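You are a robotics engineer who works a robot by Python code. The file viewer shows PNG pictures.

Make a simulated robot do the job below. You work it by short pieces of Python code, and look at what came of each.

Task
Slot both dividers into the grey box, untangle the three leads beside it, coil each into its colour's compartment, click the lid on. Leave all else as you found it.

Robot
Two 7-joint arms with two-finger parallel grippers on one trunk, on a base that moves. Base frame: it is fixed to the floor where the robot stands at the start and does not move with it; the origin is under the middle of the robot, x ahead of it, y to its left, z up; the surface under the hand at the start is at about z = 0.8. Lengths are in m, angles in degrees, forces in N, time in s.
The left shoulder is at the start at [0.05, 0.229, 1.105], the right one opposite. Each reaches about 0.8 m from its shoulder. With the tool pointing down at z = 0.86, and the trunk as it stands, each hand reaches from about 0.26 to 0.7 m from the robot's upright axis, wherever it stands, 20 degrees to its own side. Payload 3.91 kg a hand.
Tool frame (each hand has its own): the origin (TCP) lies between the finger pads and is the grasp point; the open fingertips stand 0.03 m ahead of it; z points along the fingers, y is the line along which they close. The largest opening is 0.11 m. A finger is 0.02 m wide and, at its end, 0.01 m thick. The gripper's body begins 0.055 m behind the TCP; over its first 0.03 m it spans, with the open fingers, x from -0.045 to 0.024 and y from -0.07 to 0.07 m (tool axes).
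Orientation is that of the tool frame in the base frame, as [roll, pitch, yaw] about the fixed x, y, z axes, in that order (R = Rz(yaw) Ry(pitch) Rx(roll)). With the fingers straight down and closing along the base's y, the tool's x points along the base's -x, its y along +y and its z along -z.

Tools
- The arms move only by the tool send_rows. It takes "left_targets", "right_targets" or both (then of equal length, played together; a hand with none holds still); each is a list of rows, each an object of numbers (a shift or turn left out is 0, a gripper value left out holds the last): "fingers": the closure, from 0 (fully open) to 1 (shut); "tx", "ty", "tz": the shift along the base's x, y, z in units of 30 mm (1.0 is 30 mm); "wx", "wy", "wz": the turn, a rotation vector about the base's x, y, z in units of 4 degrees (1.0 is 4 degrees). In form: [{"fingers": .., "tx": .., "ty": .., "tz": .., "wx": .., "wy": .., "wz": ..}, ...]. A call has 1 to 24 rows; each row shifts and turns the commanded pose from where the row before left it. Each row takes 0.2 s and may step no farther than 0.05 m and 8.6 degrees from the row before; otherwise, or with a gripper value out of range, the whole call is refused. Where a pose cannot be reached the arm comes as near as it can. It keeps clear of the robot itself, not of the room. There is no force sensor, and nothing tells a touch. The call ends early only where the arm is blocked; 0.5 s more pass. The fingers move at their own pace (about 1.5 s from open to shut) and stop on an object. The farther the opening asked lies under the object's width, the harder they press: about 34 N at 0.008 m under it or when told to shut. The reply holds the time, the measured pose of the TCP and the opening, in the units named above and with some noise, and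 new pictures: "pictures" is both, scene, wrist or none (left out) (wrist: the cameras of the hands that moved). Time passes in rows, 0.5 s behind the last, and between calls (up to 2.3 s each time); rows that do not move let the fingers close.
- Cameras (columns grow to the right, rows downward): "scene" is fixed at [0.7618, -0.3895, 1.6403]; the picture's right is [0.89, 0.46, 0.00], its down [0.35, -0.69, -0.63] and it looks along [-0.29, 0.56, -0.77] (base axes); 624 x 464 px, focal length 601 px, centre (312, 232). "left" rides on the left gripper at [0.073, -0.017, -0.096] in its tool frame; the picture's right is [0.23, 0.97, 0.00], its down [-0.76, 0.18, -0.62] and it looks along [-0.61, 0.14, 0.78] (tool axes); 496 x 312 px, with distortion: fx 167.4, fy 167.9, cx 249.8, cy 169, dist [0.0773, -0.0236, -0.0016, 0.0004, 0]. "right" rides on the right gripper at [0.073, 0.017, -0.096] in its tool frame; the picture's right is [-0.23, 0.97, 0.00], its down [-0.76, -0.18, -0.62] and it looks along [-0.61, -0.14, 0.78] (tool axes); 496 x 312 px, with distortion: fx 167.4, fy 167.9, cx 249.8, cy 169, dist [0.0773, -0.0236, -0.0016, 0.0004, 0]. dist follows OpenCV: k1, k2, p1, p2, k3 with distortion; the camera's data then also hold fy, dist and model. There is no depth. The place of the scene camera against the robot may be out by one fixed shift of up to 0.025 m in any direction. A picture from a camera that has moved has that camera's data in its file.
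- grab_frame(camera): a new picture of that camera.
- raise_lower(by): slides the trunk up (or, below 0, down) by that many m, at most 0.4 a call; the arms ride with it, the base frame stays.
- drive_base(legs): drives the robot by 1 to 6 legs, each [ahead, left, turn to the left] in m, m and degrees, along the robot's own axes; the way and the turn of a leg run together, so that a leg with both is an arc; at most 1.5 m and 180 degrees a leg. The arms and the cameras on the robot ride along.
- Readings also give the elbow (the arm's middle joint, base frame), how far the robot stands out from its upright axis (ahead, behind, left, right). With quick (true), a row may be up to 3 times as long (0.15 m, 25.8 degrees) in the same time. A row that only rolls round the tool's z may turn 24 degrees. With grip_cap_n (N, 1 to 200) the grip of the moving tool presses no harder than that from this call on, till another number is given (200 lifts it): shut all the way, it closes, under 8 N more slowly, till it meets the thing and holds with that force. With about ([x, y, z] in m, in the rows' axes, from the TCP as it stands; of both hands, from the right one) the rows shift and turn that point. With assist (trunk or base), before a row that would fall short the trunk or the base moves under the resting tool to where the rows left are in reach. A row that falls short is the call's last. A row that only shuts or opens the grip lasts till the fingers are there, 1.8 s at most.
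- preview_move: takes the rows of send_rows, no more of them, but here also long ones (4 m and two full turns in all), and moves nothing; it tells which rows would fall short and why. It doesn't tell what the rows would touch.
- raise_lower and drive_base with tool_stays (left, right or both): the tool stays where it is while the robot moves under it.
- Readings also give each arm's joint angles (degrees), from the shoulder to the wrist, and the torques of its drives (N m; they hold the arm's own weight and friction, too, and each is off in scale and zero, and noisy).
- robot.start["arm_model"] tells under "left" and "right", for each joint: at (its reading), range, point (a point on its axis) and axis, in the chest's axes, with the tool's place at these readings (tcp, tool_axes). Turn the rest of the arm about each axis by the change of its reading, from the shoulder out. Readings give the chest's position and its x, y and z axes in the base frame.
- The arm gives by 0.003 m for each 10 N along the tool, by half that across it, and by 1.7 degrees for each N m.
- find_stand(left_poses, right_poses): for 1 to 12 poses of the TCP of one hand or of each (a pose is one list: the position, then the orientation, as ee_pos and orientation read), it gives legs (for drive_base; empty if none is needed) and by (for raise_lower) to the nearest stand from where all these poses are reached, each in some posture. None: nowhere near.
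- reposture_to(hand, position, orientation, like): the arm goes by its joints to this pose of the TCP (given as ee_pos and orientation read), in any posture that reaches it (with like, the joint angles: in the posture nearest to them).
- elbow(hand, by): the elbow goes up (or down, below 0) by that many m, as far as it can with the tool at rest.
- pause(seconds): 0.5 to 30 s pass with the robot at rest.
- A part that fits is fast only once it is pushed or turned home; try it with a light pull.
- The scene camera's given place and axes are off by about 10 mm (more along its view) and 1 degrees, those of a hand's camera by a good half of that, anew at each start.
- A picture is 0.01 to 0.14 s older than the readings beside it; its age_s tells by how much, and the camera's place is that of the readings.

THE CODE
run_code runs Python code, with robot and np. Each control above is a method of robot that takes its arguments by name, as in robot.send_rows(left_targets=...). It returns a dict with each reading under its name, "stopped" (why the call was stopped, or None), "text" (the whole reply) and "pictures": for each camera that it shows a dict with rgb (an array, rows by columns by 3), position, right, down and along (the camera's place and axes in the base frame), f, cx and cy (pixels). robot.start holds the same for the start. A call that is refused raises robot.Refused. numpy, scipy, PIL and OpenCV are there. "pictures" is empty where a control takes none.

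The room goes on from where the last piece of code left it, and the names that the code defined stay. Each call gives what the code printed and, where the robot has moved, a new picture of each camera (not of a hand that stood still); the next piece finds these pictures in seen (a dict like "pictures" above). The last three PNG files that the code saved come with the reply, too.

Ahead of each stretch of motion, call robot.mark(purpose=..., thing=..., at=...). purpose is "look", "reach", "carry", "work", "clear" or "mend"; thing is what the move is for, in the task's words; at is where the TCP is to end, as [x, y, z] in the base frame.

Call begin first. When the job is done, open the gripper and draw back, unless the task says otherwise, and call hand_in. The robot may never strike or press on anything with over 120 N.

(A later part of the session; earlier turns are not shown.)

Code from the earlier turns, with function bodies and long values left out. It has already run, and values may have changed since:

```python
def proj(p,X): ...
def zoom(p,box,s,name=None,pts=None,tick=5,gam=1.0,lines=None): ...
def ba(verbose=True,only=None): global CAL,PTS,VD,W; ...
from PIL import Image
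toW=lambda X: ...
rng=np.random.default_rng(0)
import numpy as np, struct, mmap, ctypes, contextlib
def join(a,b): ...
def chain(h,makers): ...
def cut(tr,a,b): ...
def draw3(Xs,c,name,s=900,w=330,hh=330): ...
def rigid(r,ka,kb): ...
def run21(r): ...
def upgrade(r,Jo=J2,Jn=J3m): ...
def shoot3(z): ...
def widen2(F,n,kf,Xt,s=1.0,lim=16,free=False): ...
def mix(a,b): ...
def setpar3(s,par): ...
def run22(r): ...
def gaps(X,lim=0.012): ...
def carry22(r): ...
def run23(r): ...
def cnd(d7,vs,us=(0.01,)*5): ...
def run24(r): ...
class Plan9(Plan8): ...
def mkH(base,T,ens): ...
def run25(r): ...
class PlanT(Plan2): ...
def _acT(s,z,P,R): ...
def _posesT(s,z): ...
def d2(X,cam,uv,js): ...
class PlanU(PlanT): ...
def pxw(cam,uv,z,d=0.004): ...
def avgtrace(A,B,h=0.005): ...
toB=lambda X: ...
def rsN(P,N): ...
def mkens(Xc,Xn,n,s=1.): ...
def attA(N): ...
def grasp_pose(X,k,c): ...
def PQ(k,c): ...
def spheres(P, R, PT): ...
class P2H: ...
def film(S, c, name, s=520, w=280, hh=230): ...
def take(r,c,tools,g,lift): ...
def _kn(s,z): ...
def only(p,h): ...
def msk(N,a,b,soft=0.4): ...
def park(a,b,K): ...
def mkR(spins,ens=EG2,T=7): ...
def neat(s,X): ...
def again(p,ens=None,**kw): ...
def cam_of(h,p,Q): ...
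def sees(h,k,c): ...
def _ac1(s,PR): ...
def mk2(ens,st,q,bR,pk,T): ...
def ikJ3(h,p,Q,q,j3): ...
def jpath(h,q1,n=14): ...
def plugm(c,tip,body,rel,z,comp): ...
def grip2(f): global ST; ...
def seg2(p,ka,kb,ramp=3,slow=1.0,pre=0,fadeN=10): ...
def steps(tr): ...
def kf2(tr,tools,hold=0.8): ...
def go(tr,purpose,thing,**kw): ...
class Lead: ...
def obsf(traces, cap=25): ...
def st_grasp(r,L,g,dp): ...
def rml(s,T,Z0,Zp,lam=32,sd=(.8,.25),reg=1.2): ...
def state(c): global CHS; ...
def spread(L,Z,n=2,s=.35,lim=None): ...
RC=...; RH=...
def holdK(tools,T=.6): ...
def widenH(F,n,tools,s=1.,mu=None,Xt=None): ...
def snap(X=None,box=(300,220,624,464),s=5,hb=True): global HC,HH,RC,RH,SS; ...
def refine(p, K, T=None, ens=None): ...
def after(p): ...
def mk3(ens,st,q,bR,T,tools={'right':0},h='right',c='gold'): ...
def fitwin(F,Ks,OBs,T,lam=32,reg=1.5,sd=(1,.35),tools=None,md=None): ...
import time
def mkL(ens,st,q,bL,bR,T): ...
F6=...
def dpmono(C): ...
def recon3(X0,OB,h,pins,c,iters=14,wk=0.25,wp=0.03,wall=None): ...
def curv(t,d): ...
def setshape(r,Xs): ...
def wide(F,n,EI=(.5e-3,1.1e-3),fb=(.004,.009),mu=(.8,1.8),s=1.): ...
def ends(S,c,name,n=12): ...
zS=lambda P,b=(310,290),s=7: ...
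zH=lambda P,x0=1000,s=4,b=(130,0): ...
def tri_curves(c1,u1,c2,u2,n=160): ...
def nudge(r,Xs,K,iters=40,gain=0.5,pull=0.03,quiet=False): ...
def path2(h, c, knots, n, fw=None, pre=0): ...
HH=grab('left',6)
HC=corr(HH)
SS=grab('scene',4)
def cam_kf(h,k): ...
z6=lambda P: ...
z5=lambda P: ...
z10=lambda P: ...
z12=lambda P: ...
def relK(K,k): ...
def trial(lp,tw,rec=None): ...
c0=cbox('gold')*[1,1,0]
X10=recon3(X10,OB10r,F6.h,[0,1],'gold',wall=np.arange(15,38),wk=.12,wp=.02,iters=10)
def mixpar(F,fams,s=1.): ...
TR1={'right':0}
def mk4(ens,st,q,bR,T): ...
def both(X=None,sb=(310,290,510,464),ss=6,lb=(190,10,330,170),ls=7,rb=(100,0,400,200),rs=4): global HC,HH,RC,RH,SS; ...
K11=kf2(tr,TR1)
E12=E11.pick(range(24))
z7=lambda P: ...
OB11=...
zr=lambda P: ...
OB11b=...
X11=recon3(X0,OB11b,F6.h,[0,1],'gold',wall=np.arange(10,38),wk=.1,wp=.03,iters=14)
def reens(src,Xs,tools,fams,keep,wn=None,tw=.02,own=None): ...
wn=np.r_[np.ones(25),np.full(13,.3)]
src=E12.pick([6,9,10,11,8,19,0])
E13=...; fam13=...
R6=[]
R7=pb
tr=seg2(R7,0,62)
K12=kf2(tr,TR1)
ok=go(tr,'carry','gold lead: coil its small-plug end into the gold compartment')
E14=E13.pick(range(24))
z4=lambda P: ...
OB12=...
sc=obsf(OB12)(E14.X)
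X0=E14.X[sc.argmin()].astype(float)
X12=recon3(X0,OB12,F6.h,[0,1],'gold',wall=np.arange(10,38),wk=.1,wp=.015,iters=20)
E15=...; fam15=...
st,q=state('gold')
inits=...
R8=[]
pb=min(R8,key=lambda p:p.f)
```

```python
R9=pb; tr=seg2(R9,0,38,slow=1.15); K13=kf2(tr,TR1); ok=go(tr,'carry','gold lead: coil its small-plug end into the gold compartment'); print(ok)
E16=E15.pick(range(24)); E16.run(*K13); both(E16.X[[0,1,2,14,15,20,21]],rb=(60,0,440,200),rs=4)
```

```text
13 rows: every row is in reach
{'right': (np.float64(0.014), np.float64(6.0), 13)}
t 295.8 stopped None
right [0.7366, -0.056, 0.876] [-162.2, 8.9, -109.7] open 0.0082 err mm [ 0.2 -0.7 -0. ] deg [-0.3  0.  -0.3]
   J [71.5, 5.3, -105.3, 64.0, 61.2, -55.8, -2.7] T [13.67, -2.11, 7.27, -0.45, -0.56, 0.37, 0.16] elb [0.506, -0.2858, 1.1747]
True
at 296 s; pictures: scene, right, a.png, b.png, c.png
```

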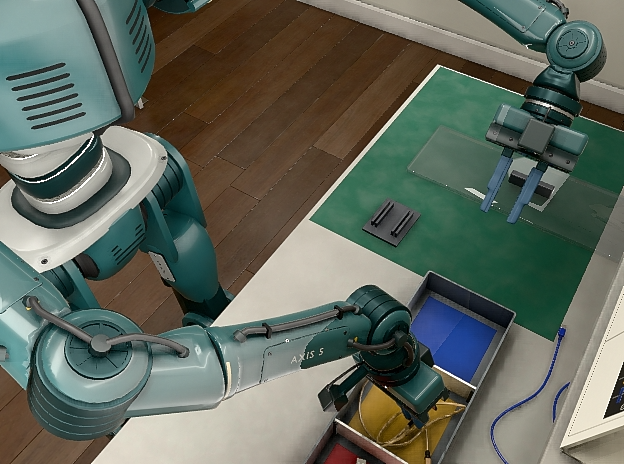

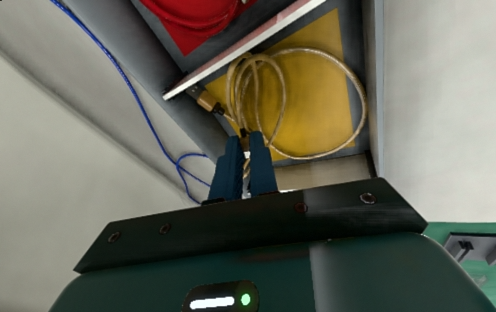

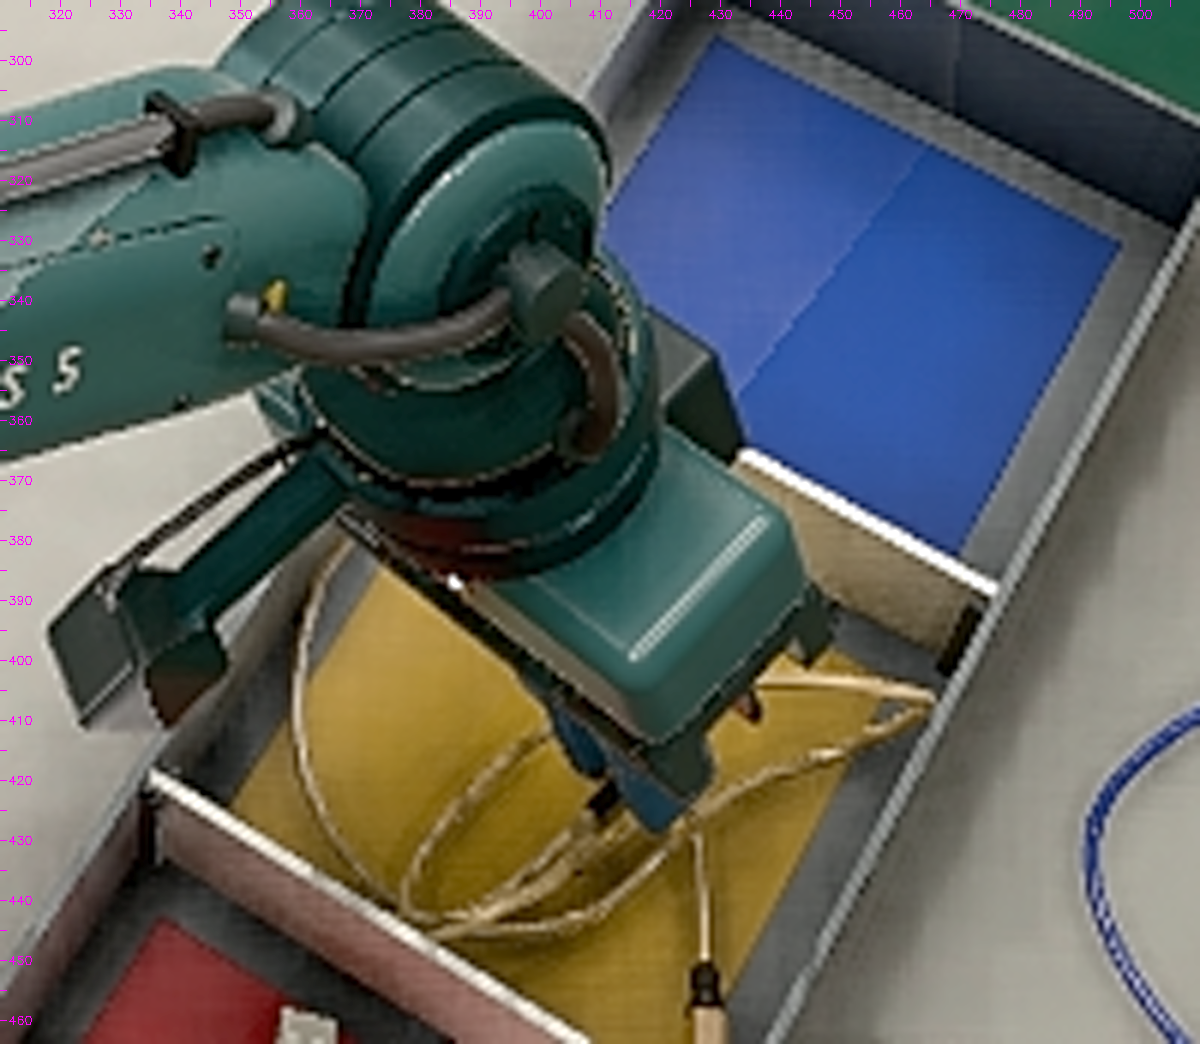

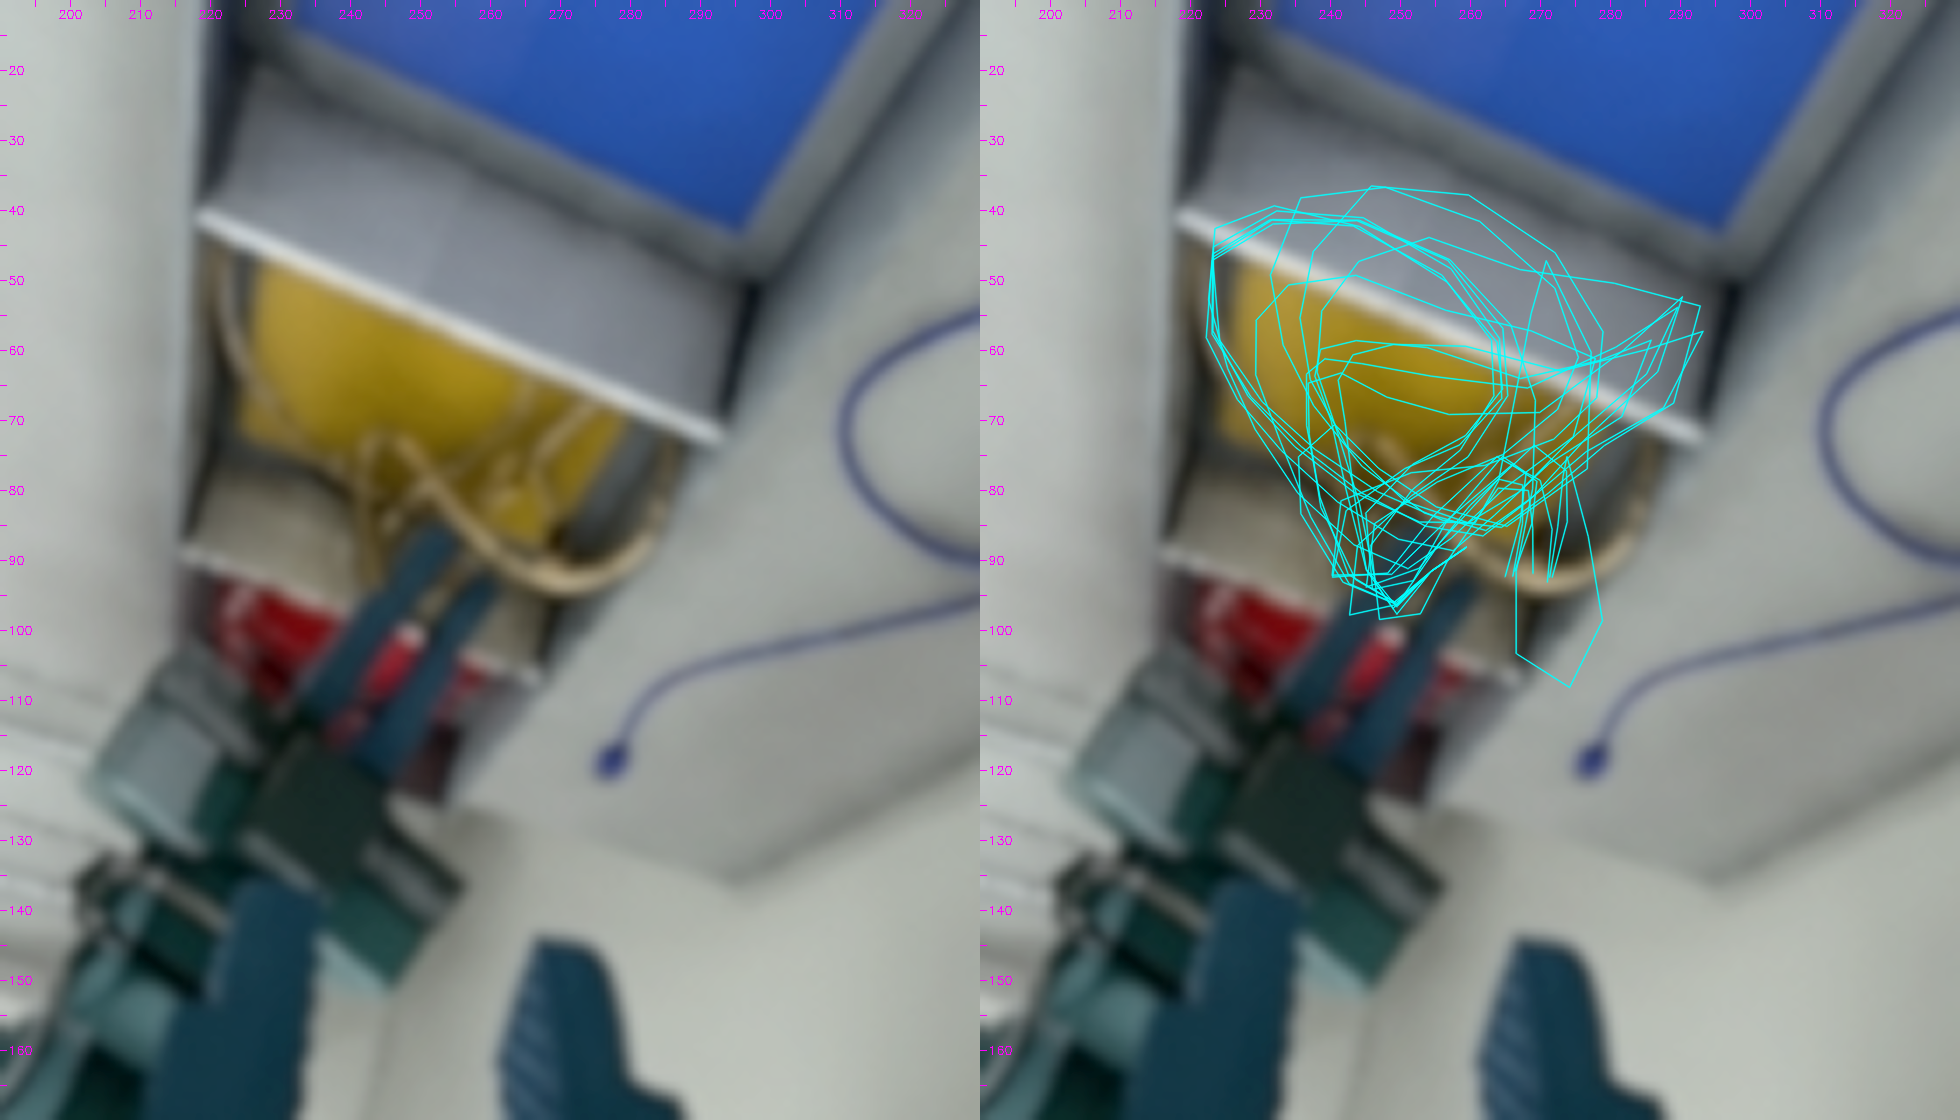

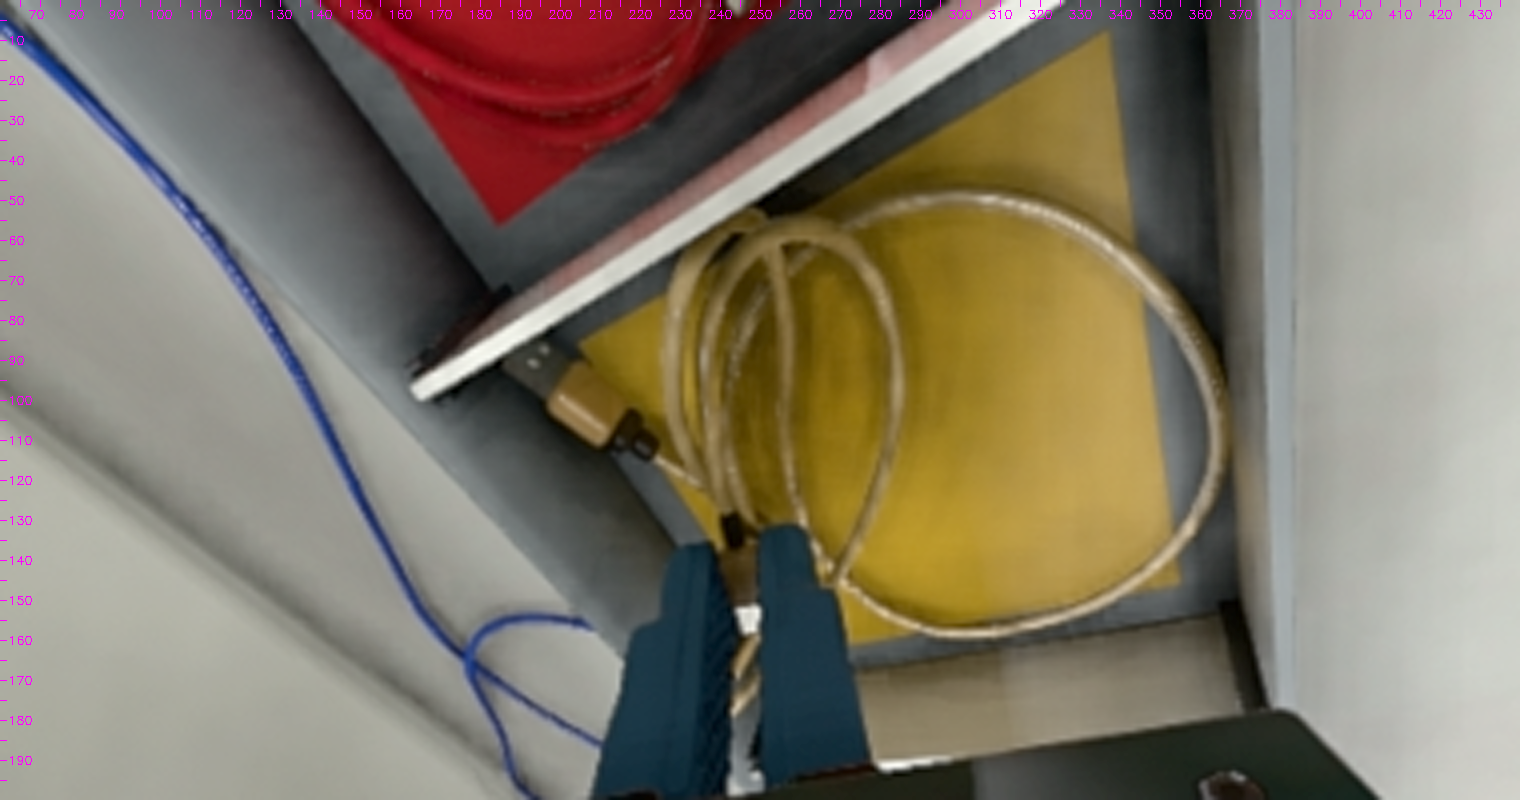

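```python
OB13=[(W['S'],z6([(605,800),(560,850),(510,900),(460,920),(410,905),(410,870),(450,805),(510,755),(550,735),(760,680),(850,682),(925,697),(905,722),(830,752),(740,790),(690,820),(650,875),(590,915),(500,932)]),(0,19),1),
      (W['S'],z6([(380,895),(330,845),(300,740),(303,660),(330,570)]),(16,23),1),(W['S'],z6([(690,850),(703,950),(706,1030)]),(33,37),1),
      (HC,z7([(375,575),(368,500),(375,440),(400,455),(450,510),(510,560),(570,582),(630,560),(665,500),(668,440)]),(1,13),1),(HC,z7([(590,405),(545,440)]),(11,16),1),
      (RC,z4([(730,515),(712,420),(712,320),(745,255),(795,228),(850,250),(890,320),(897,420),(870,510),(838,580)]),(0,9),1),
      (RC,z4([(745,510),(725,400),(745,310),(800,255),(900,205),(990,200),(1100,245),(1190,335),(1220,430),(1190,520),(1100,600),(980,633),(880,610),(820,560),(790,470),(788,350),(772,250)]),(13,31),.8),
      (RC,z4([(745,220),(700,260),(675,330),(680,430),(705,490)]),(29,34),.8),(RC,z4([(690,485),(640,445),(580,400),(530,360)]),(33,37),.8)]
sc=obsf(OB13)(E16.X); print([(f[0],round(float(s),1)) for f,s in zip(fam15,sc)])
X0=E16.X[sc.argmin()].astype(float); X0[14:]=X12[14:]
X0[2:14]=np.array([[-0.005,-0.055,.842],[-0.022,-0.05,.825],[-0.022,-0.028,.812],[-0.015,-0.005,.815],[-0.002,0.012,.828],[0.012,0.025,.845],[0.033,0.035,.858],[0.056,0.04,.856],[0.066,0.047,.835],[0.06,0.052,.812],[0.05,0.04,.805],[0.043,0.022,.806]])+c0
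X13=recon3(X0,OB13,F6.h,[0,1],'gold',wall=np.arange(3,38),wk=.08,wp=.015,iters=20)
print(obsf(OB13)(X13[None]),np.c_[np.arange(38),X13-c0].round(3)[[*range(0,19),*range(29,38)]])
L=lambda c:[proj(c,toW(X13))]
Image.fromarray(np.hstack([zoom(SS,(340,350,490,464),6,gam=.8,lines=L(W['S'])),zoom(HH,(205,25,300,120),7,gam=.8,lines=L(HC))[:684].repeat(1,0) if False else np.pad(zoom(HH,(205,25,300,120),7,gam=.8,lines=L(HC)),((0,19),(0,0),(0,0)))])).save('a.png'); Image.fromarray(zoom(RH,(150,20,400,200),5,gam=.8,lines=L(RC))).save('b.png')
```

```text
[('y', 8.1), ('y', 6.1), ('y', 6.7), ('y', 8.2), ('y', 7.5), ('y', 9.8), ('y', 6.3), ('y', 6.5), ('y', 8.9), ('y', 7.0), ('y', 7.9), ('y', 6.7), ('y', 7.7), ('y', 8.6), ('r', 9.1), ('r', 6.2), ('r', 8.9), ('r', 9.5), ('r', 9.4), ('s', 6.8), ('s', 7.9), ('s', 9.5), ('s', 7.3), ('s', 9.7)]
[2.079] [[ 0.     0.025  0.002  0.849]
 [ 1.     0.019 -0.023  0.845]
 [ 2.     0.01  -0.046  0.84 ]
 [ 3.    -0.006 -0.06   0.825]
 [ 4.    -0.016 -0.041  0.812]
 [ 5.    -0.011 -0.017  0.817]
 [ 6.     0.002 -0.002  0.833]
 [ 7.     0.018  0.009  0.851]
 [ 8.     0.04   0.016  0.861]
 [ 9.     0.059  0.033  0.864]
 [10.     0.06   0.056  0.851]
 [11.     0.063  0.057  0.826]
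 [12.     0.062  0.044  0.804]
 [13.     0.046  0.024  0.804]
 [14.     0.034  0.002  0.812]
 [15.     0.032 -0.021  0.823]
 [16.     0.019 -0.043  0.825]
 [17.    -0.002 -0.056  0.82 ]
 [18.    -0.027 -0.054  0.813]
 [29.     0.001 -0.043  0.82 ]
 [30.    -0.009 -0.063  0.831]
 [31.    -0.003 -0.066  0.856]
 [32.     0.006 -0.044  0.865]
 [33.     0.014 -0.021  0.856]
 [34.     0.027 -0.01   0.837]
 [35.     0.041 -0.019  0.818]
 [36.     0.055 -0.038  0.809]
 [37.     0.066 -0.061  0.81 ]]
at 296 s; pictures: a.png, b.png
```

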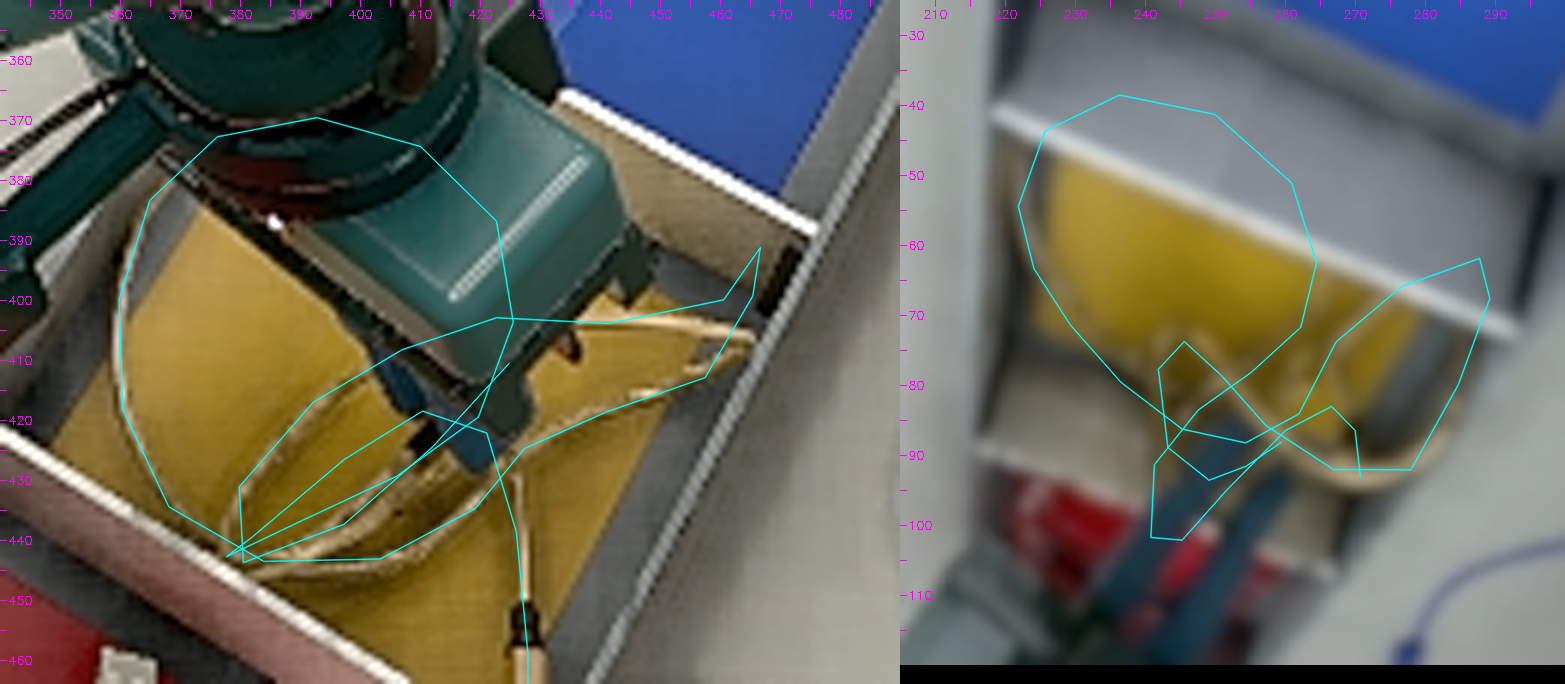

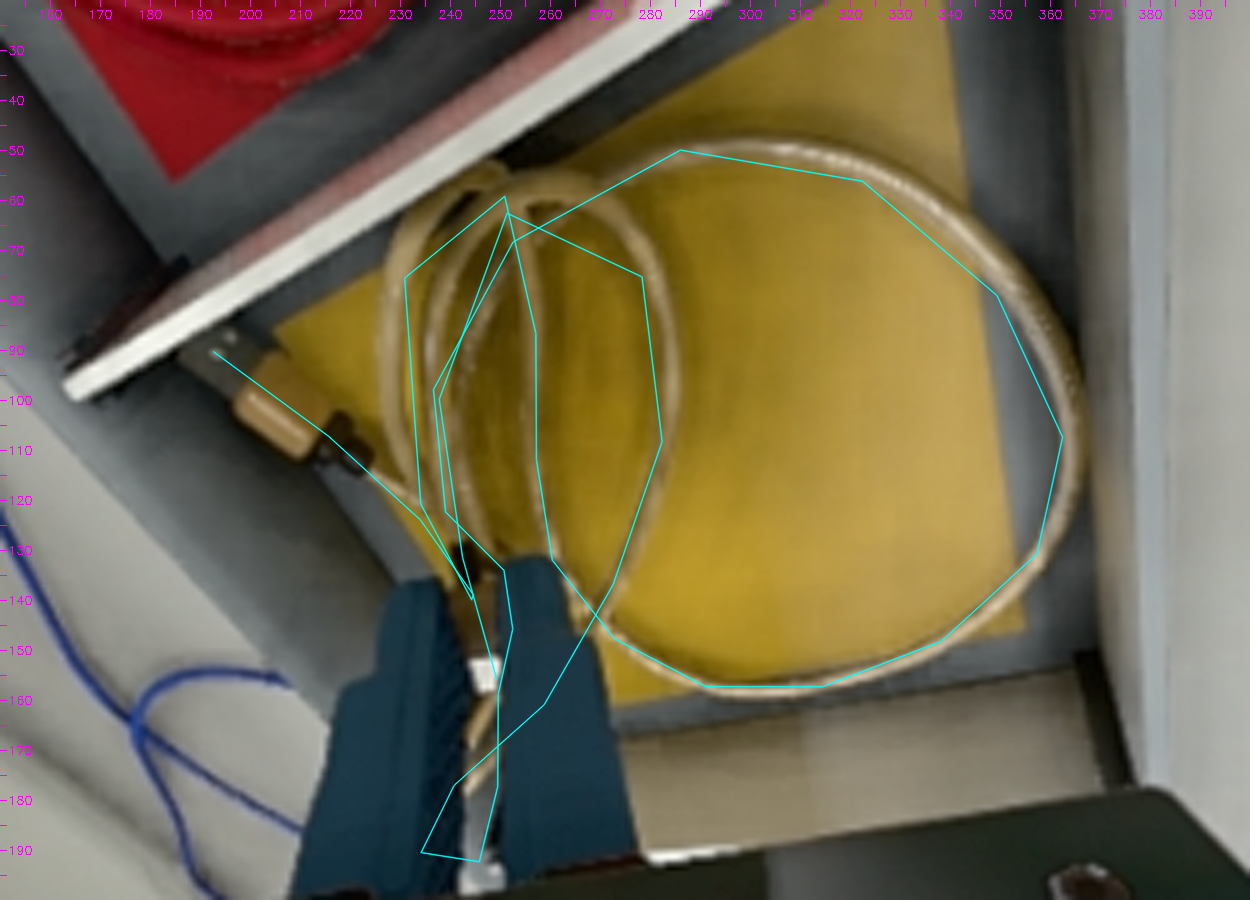

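```python
hd=lambda K:[a[:1].repeat(5,0) for a in K]
PM=np.array([.25e-3,.015,.002,.4e-3,.015,1.3]); PS=np.array([.7,.45,.7,.8,.7,.25])
def trialR(z,upto=3):
    n=len(z); r=F6.pick(np.zeros(n,int)); par=r.par.copy(); par[:,[0,1,2,3,4,8]]=PM*np.exp(PS*z[:,:6]); par[:,2]=np.minimum(par[:,2],.0105); r.setpar(par); r.n('off')[:,-2:]=0.2; r.free(1); setshape(r,X10)
    O=curv(r.n('t')[:,:37].astype(float),r.n('d')[:,:37].astype(float)); r.n('O0')[:,:36]=O; r.n('Oi')[:,22:36]=O[:,22:]; r.n('Oi')[:,:36,2]=O[...,2]; tw=.04*z[:,6:7]; r.n('Oi')[:,:18,2]+=tw; r.n('O0')[:,:18,2]+=tw; e=[]
    for Xs,K,Xe in ((X10,K11,X11),(X11,K12,X12),(X12,K13,X13))[:upto]:
        r=nudge(r,Xs,hd(K),iters=6,gain=.3,quiet=True); r.run(*K); d=np.linalg.norm(r.X-Xe,axis=-1)*1e3; e.append(d[:,:14].mean(1)+.5*d[:,14:30].mean(1))
    return r,np.nan_to_num(np.array(e).T,nan=99)
t0=time.time(); z=rng.standard_normal((1400,7))*1.2; r,e=trialR(z); f=e.sum(1)+1.*(z**2).mean(1); o=np.argsort(f)[:24]; print(time.time()-t0)
print(np.c_[r.par[o][:,[0,1,2,3,4,8]]*[1e3,1e3,1e3,1e3,1e3,1],z[o,6],e[o]].round(2)); FR=r.pick(o); ZR=z[o]; print(np.median(e,0))
```

```text
42.874746799468994
[[  0.36  14.63   1.55   1.3   12.04   0.83  -0.14  21.94  14.24  19.9 ]
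 [  0.3   11.38   2.38   0.32  35.55   0.73  -0.75  23.18  11.9   23.39]
 [  0.76  14.33   4.14   2.15  26.46   1.03  -0.7   24.83  12.72  26.72]
 [  0.2    8.59   2.14   1.07  12.01   0.75  -2.16  27.75   8.4   28.29]
 [  0.12  22.49   2.13   0.08  29.31   0.95  -0.17  16.8   18.78  29.88]
 [  0.17  23.44   2.     0.5    7.2    0.8    1.78  16.1   17.65  32.38]
 [  0.11  19.65   1.56   0.82  12.33   0.76   1.54  23.46  22.7   19.96]
 [  0.6   14.12   1.83   0.54  34.13   0.83  -0.37  17.99  13.31  35.46]
 [  0.18  13.78   2.67   0.16  40.8    0.77  -0.54  26.12  10.6   30.23]
 [  0.45   7.4    3.85   0.99  27.91   0.88  -0.72  24.2   13.61  29.86]
 [  0.32   8.47   0.26   1.07  15.97   0.58  -0.01  18.95  23.4   23.76]
 [  0.18  15.66   2.62   0.1   21.05   0.86  -2.74  22.59  12.58  32.37]
 [  0.53   6.25   1.88   0.49  35.87   0.74   1.33  19.43  16.13  32.05]
 [  0.46  14.39   4.24   0.16  33.11   0.82  -0.69  23.6   19.62  25.44]
 [  0.09  17.73   1.88   0.27  19.26   0.94   0.67  22.51  19.75  27.83]
 [  0.26  13.46   3.56   1.29   9.12   0.81   0.29  27.35   7.99  34.77]
 [  0.72  11.2    1.54   0.69  38.82   0.75   0.05  19.63  18.34  31.81]
 [  0.45   5.23   2.62   0.22  37.03   0.74  -1.4   21.46  17.67  30.29]
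 [  0.67  18.64   1.62   0.42  94.15   0.96  -1.31  18.74  17.4   34.41]
 [  0.23  23.03   5.46   0.18   3.96   0.89  -0.11  16.01  15.55  39.38]
 [  0.17  24.17   2.18   0.24   7.98   0.77   1.91  16.66  20.87  33.46]
 [  0.48  10.67   4.09   3.88  45.05   0.61   1.98  30.87  21.43  16.68]
 [  0.57  15.72   4.72   2.74 110.42   0.86   0.12  30.52  14.65  24.98]
 [  0.4   15.8    1.34   0.91   8.52   0.83  -0.24  17.96  16.36  38.03]]
[60.425 25.12  45.238]
at 296 s; pictures: none, as the robot has not moved
```

```python
X13b=X13.copy(); X13b[30:35]=X12[30:35]+[0,0,-.004]
E17=nudge(FR.pick(np.arange(48)%24),X13b,TR1,iters=25,gain=.4,quiet=True); d=np.linalg.norm(E17.X-X13b,axis=-1)*1e3; sc=d[:,:14].mean(1)+.3*d[:,14:].mean(1); o=np.argsort(sc)[:18]; print(sc[o].round(1)); E17=E17.pick(o)
st,q=state('gold'); print(st['right'])
inits=[([[0.02,0.0,0.862,66,17,12],[0.032,0.019,0.846,65,15,21]],1.6),
       ([[-0.015,-0.02,0.875,60,15,5],[-0.035,0.0,0.848,60,10,5]],2.0),
       ([[0.01,0.0,0.91,100,15,8],[0.0,0.035,0.90,145,12,10],[-0.03,0.03,0.848,185,10,10]],4.0),
       ([[-0.04,-0.03,0.89,30,15,5],[-0.03,-0.025,0.848,0,10,5]],2.5)]
R10=[]
for b,T in inits:
    p=mk4(E17,st,q,b,T); p.wtop=25; p.ztop=.838; p.scale=np.array([.015,.015,.012,15,7,7]); p.opt(35,lam=48,sub=3,sd=(1.1,.45)); R10.append(p); print('top',p.S[-1,0,:,:25,2].max(1).round(3))
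film(np.stack([c.S[:,0,0] for c in R10],1),'gold','a.png'); pb=min(R10,key=lambda p:p.f); ends(pb.S[-1,0],'gold','b.png',18)
```

```text
[3.7 3.7 3.7 4.  4.  4.  4.1 4.3 4.3 4.4 4.5 4.5 4.5 4.6 4.8 4.8 4.9 5. ]
[ 0.011 -0.014  0.876 69.201 19.388  4.526]
it 43 med 5.02 -> 3.42
f 2.88 arm 0.02 out [0 0 2 5 2 2 0 2 3 3 1 0 0 4 6 2 6 2] wind [1.7 1.7 1.6 0.5 1.5 1.4 1.6 1.5 1.2 0.5 1.5 1.4] turn [ 1.4  1.4  1.4 -0.1  1.3  1.4  1.4  1.3  1.3  1.6  1.3  1.4]
right E 0.0001 cl 0.005 qend [  66.   -6. -100.   42.   72.  -53.  -41.]
[[ 0.011 -0.014  0.876 69.    19.     5.   ]
 [ 0.     0.003  0.864 86.    13.    11.   ]
 [ 0.016  0.029  0.847 91.    13.     8.   ]]
gap 0.102
top [0.828 0.828 0.861 0.868 0.861 0.854 0.833 0.854 0.861 0.867 0.858 0.839 0.839 0.866 0.866 0.859 0.87  0.857]
it 38 med 4.94 -> 3.14
f 2.86 arm 0.02 out [0 0 2 6 2 2 0 2 2 1 1 0 0 4 5 3 2 2] wind [1.6 1.6 1.2 0.3 1.5 1.2 1.5 1.2 1.2 1.5 1.2 1.3] turn [1.4 1.4 1.3 0.  1.3 1.4 1.4 1.3 1.3 1.4 0.3 1.4]
right E 0.0001 cl 0.001 qend [ 64.  -1. -95.  43.  77. -49. -53.]
[[ 0.011 -0.014  0.876 69.    19.     5.   ]
 [ 0.005 -0.006  0.872 76.    10.     7.   ]
 [ 0.022  0.016  0.844 94.    11.    16.   ]]
gap 0.131
top [0.849 0.849 0.859 0.856 0.86  0.854 0.84  0.858 0.857 0.853 0.855 0.838 0.838 0.863 0.866 0.86  0.89  0.857]
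it 22 med 4.86 -> 3.30
f 2.79 arm 0.20 out [0 0 2 2 0 2 0 1 3 0 1 1 1 5 5 4 2 0] wind [1.6 1.6 1.  0.6 1.2 1.5 1.8 1.1 0.8 1.  1.6 1.6] turn [1.6 1.6 1.5 0.7 1.5 1.5 1.6 1.5 1.4 1.6 1.4 1.4]
right E 0.0001 cl -0.003 qend [  65.   -6. -100.   43.   79.  -60.  -93.]
[[  0.011  -0.014   0.876  69.     19.      5.   ]
 [  0.012  -0.009   0.919  90.     22.      7.   ]
 [  0.038  -0.      0.885 121.     20.      7.   ]
 [ -0.023   0.027   0.836 140.      3.      7.   ]]
gap 0.102
top [0.833 0.833 0.858 0.854 0.839 0.859 0.839 0.854 0.866 0.842 0.853 0.851 0.851 0.871 0.87  0.868 0.88  0.843]
it 29 med 5.04 -> 3.69
f 3.38 arm 0.04 out [2 2 3 0 1 2 1 3 3 3 4 2 2 4 1 3 4 1] wind [0.7 0.7 1.2 1.2 1.  1.  0.5 1.4 1.2 0.9 1.3 1.3] turn [0.3 0.3 1.1 1.4 1.3 1.3 1.3 1.3 1.3 1.3 1.1 1.2]
right E 0.0002 cl 0.006 qend [ 63.  -8. -93.  37.  73. -68.   9.]
[[ 0.011 -0.014  0.876 69.    19.     5.   ]
 [-0.039  0.01   0.891 44.     6.    -4.   ]
 [-0.013  0.013  0.844 34.     1.     2.   ]]
gap 0.084
top [0.856 0.856 0.862 0.848 0.854 0.857 0.854 0.86  0.86  0.863 0.863 0.86  0.86  0.876 0.85  0.888 0.864 0.854]
at 296 s; pictures: a.png, b.png
```

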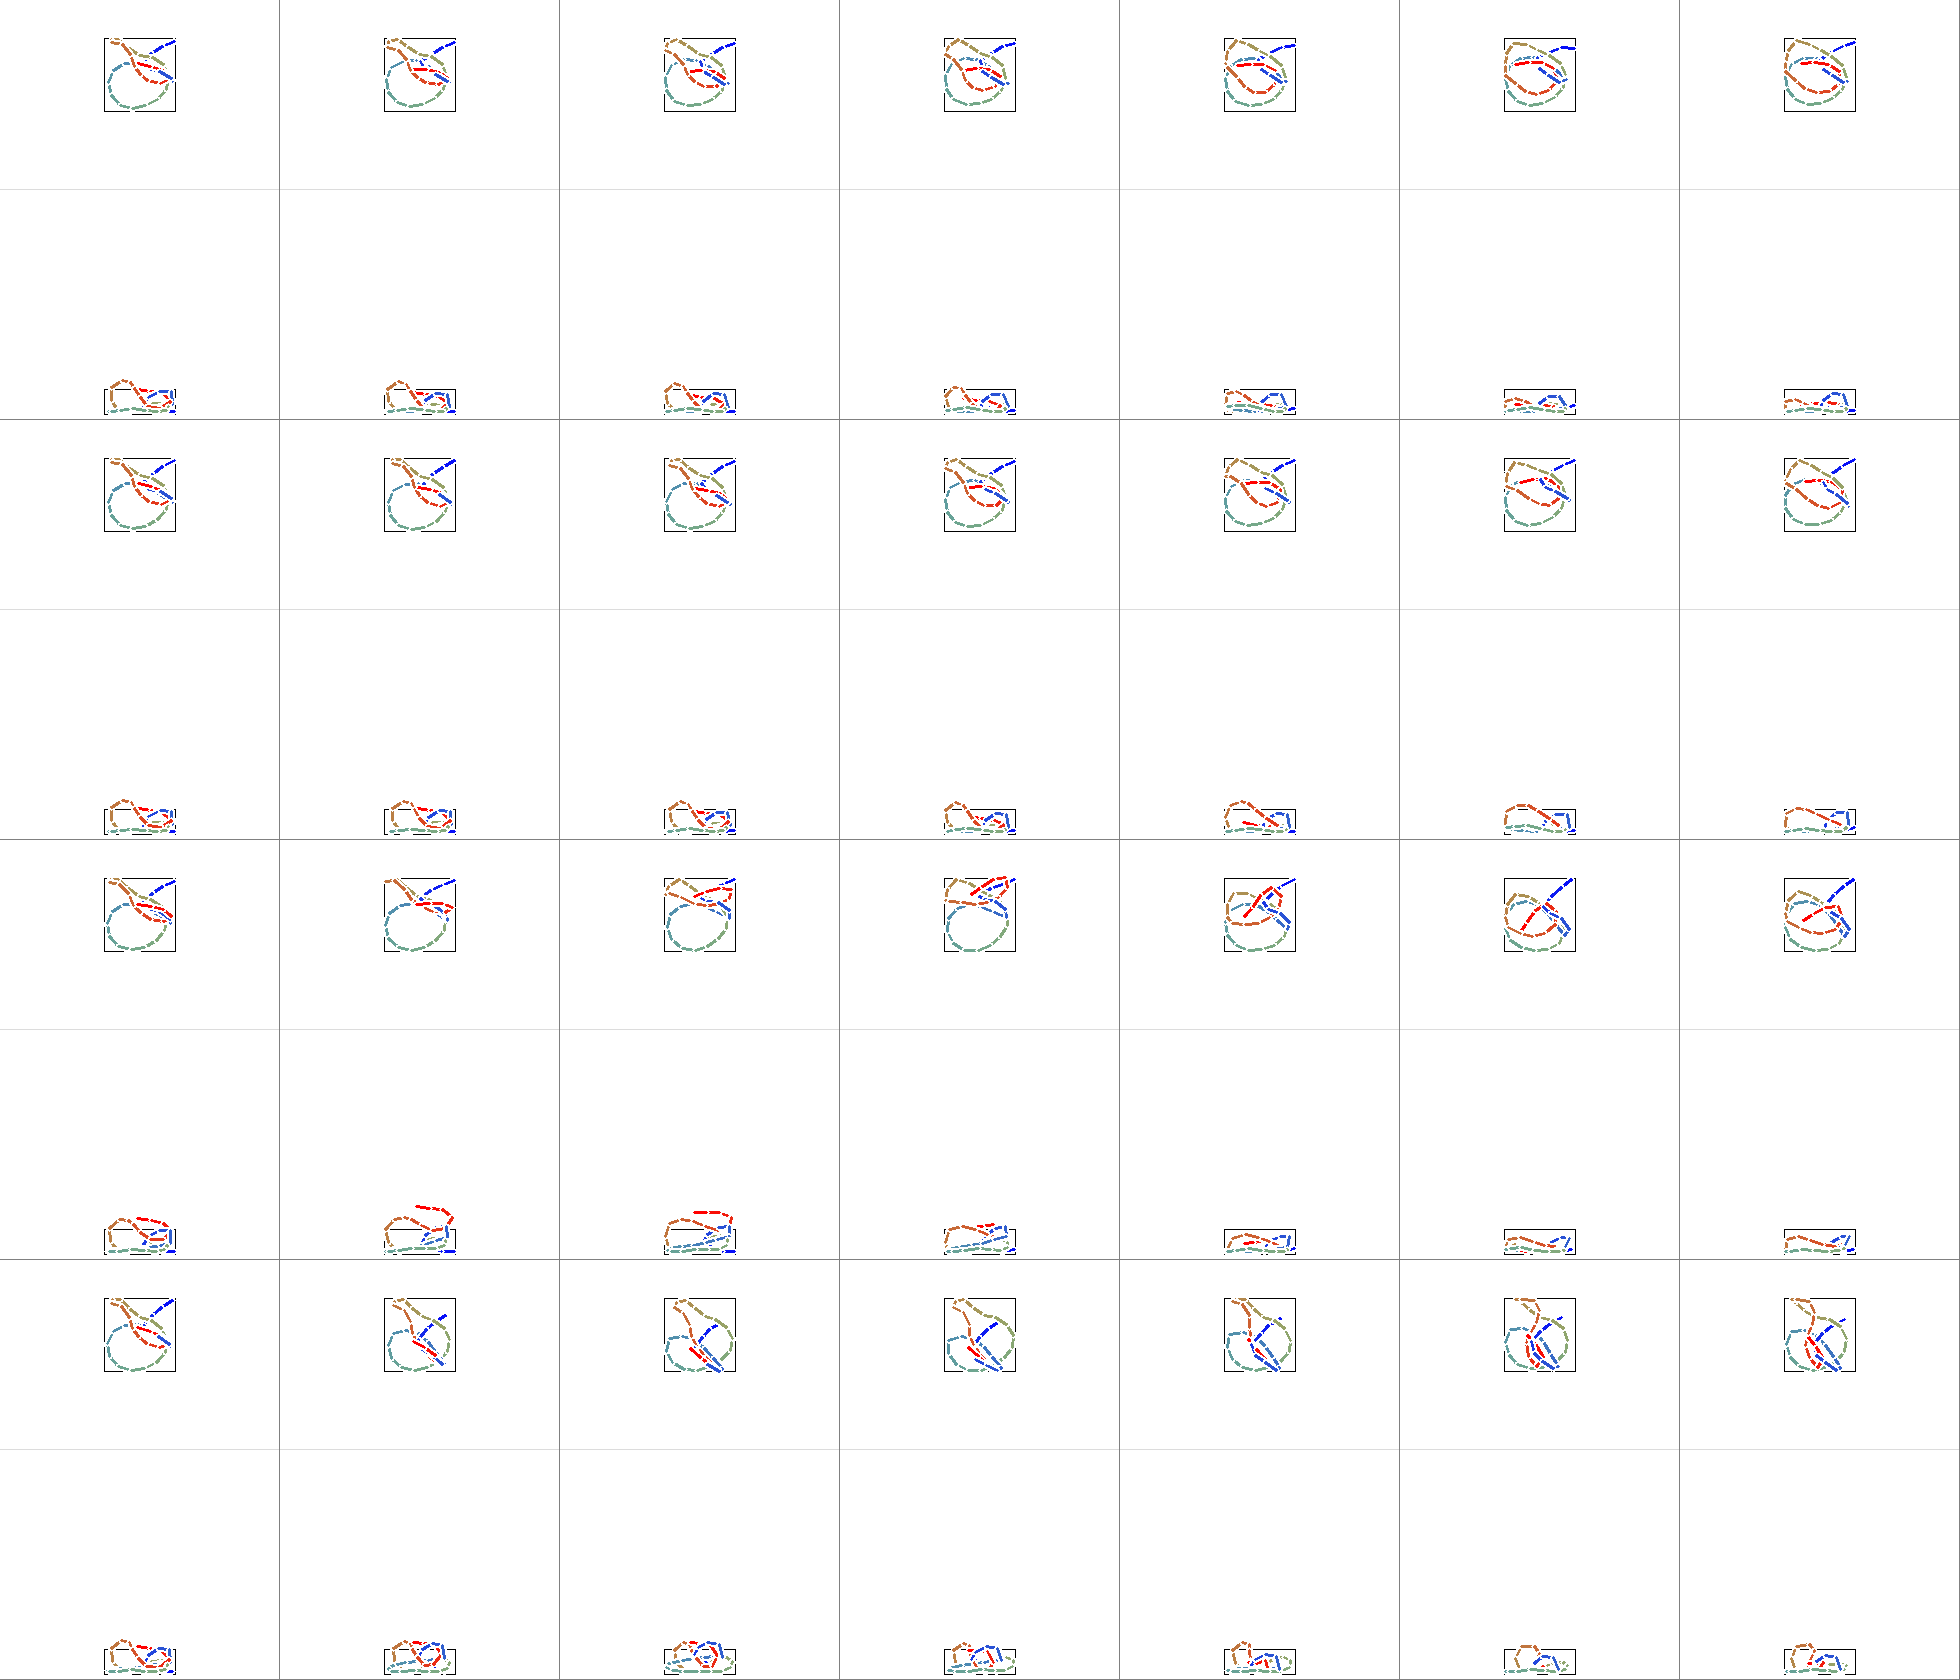

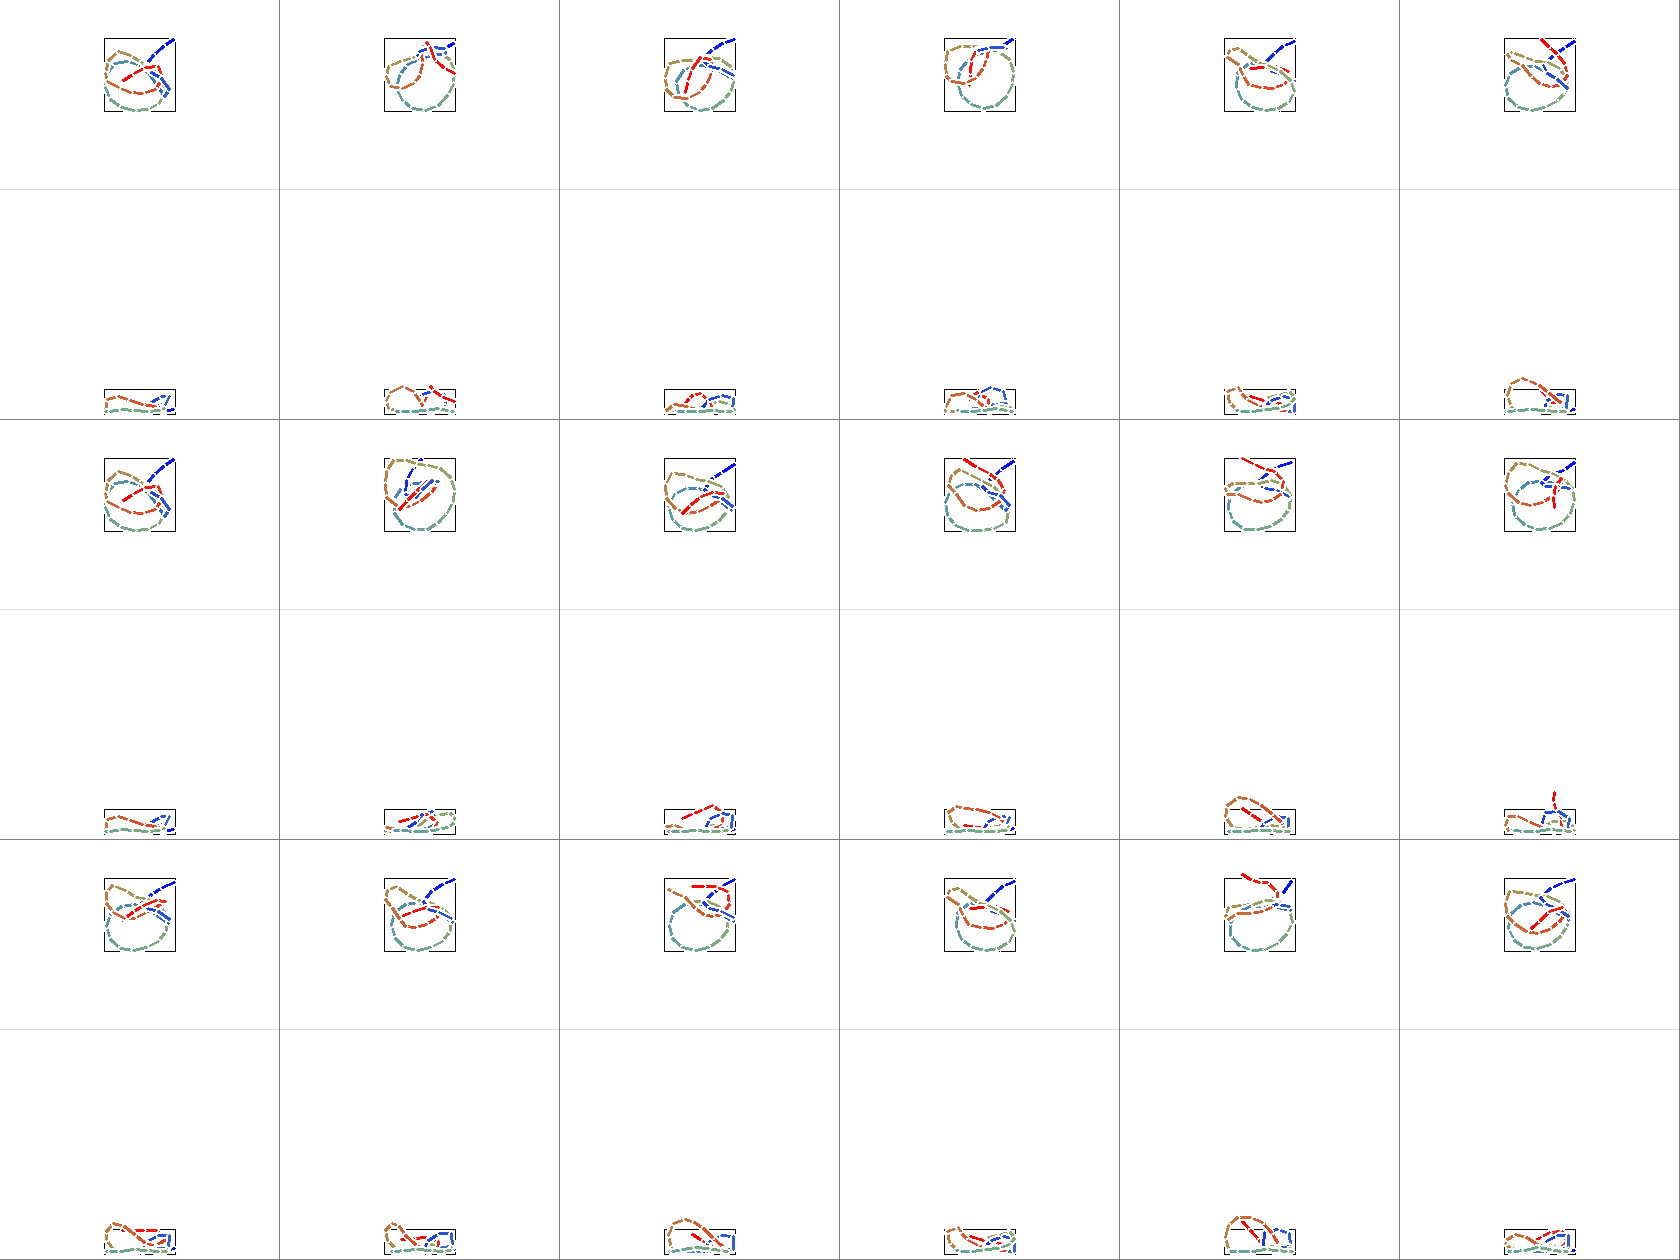

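```python
tr=path2('right','gold',[[-0.001,0.004,0.863,86,13,11],[0.01,0.029,0.847,93,12,8]],10); K14=kf2(tr,TR1); ok=go(tr,'carry','gold lead: set its small plug down in the gold compartment'); print(ok)
both(None,rb=(60,0,440,200),rs=4)
```

```text
10 rows: every row is in reach
{'right': (np.float64(0.009), np.float64(5.1), 10)}
t 298.2 stopped None
right [0.7375, -0.0133, 0.8477] [-166.9, 6.0, -86.6] open 0.0082 err mm [-2.2 -1.1  0.7] deg [ 0.   0.1 -0.3]
   J [66.8, -4.9, -102.9, 44.9, 73.8, -53.1, -40.9] T [12.76, -3.3, 5.43, -0.27, -0.31, 0.6, 0.08] elb [0.4979, -0.2263, 1.1563]
True
at 298 s; pictures: scene, right, a.png, b.png, c.png
```

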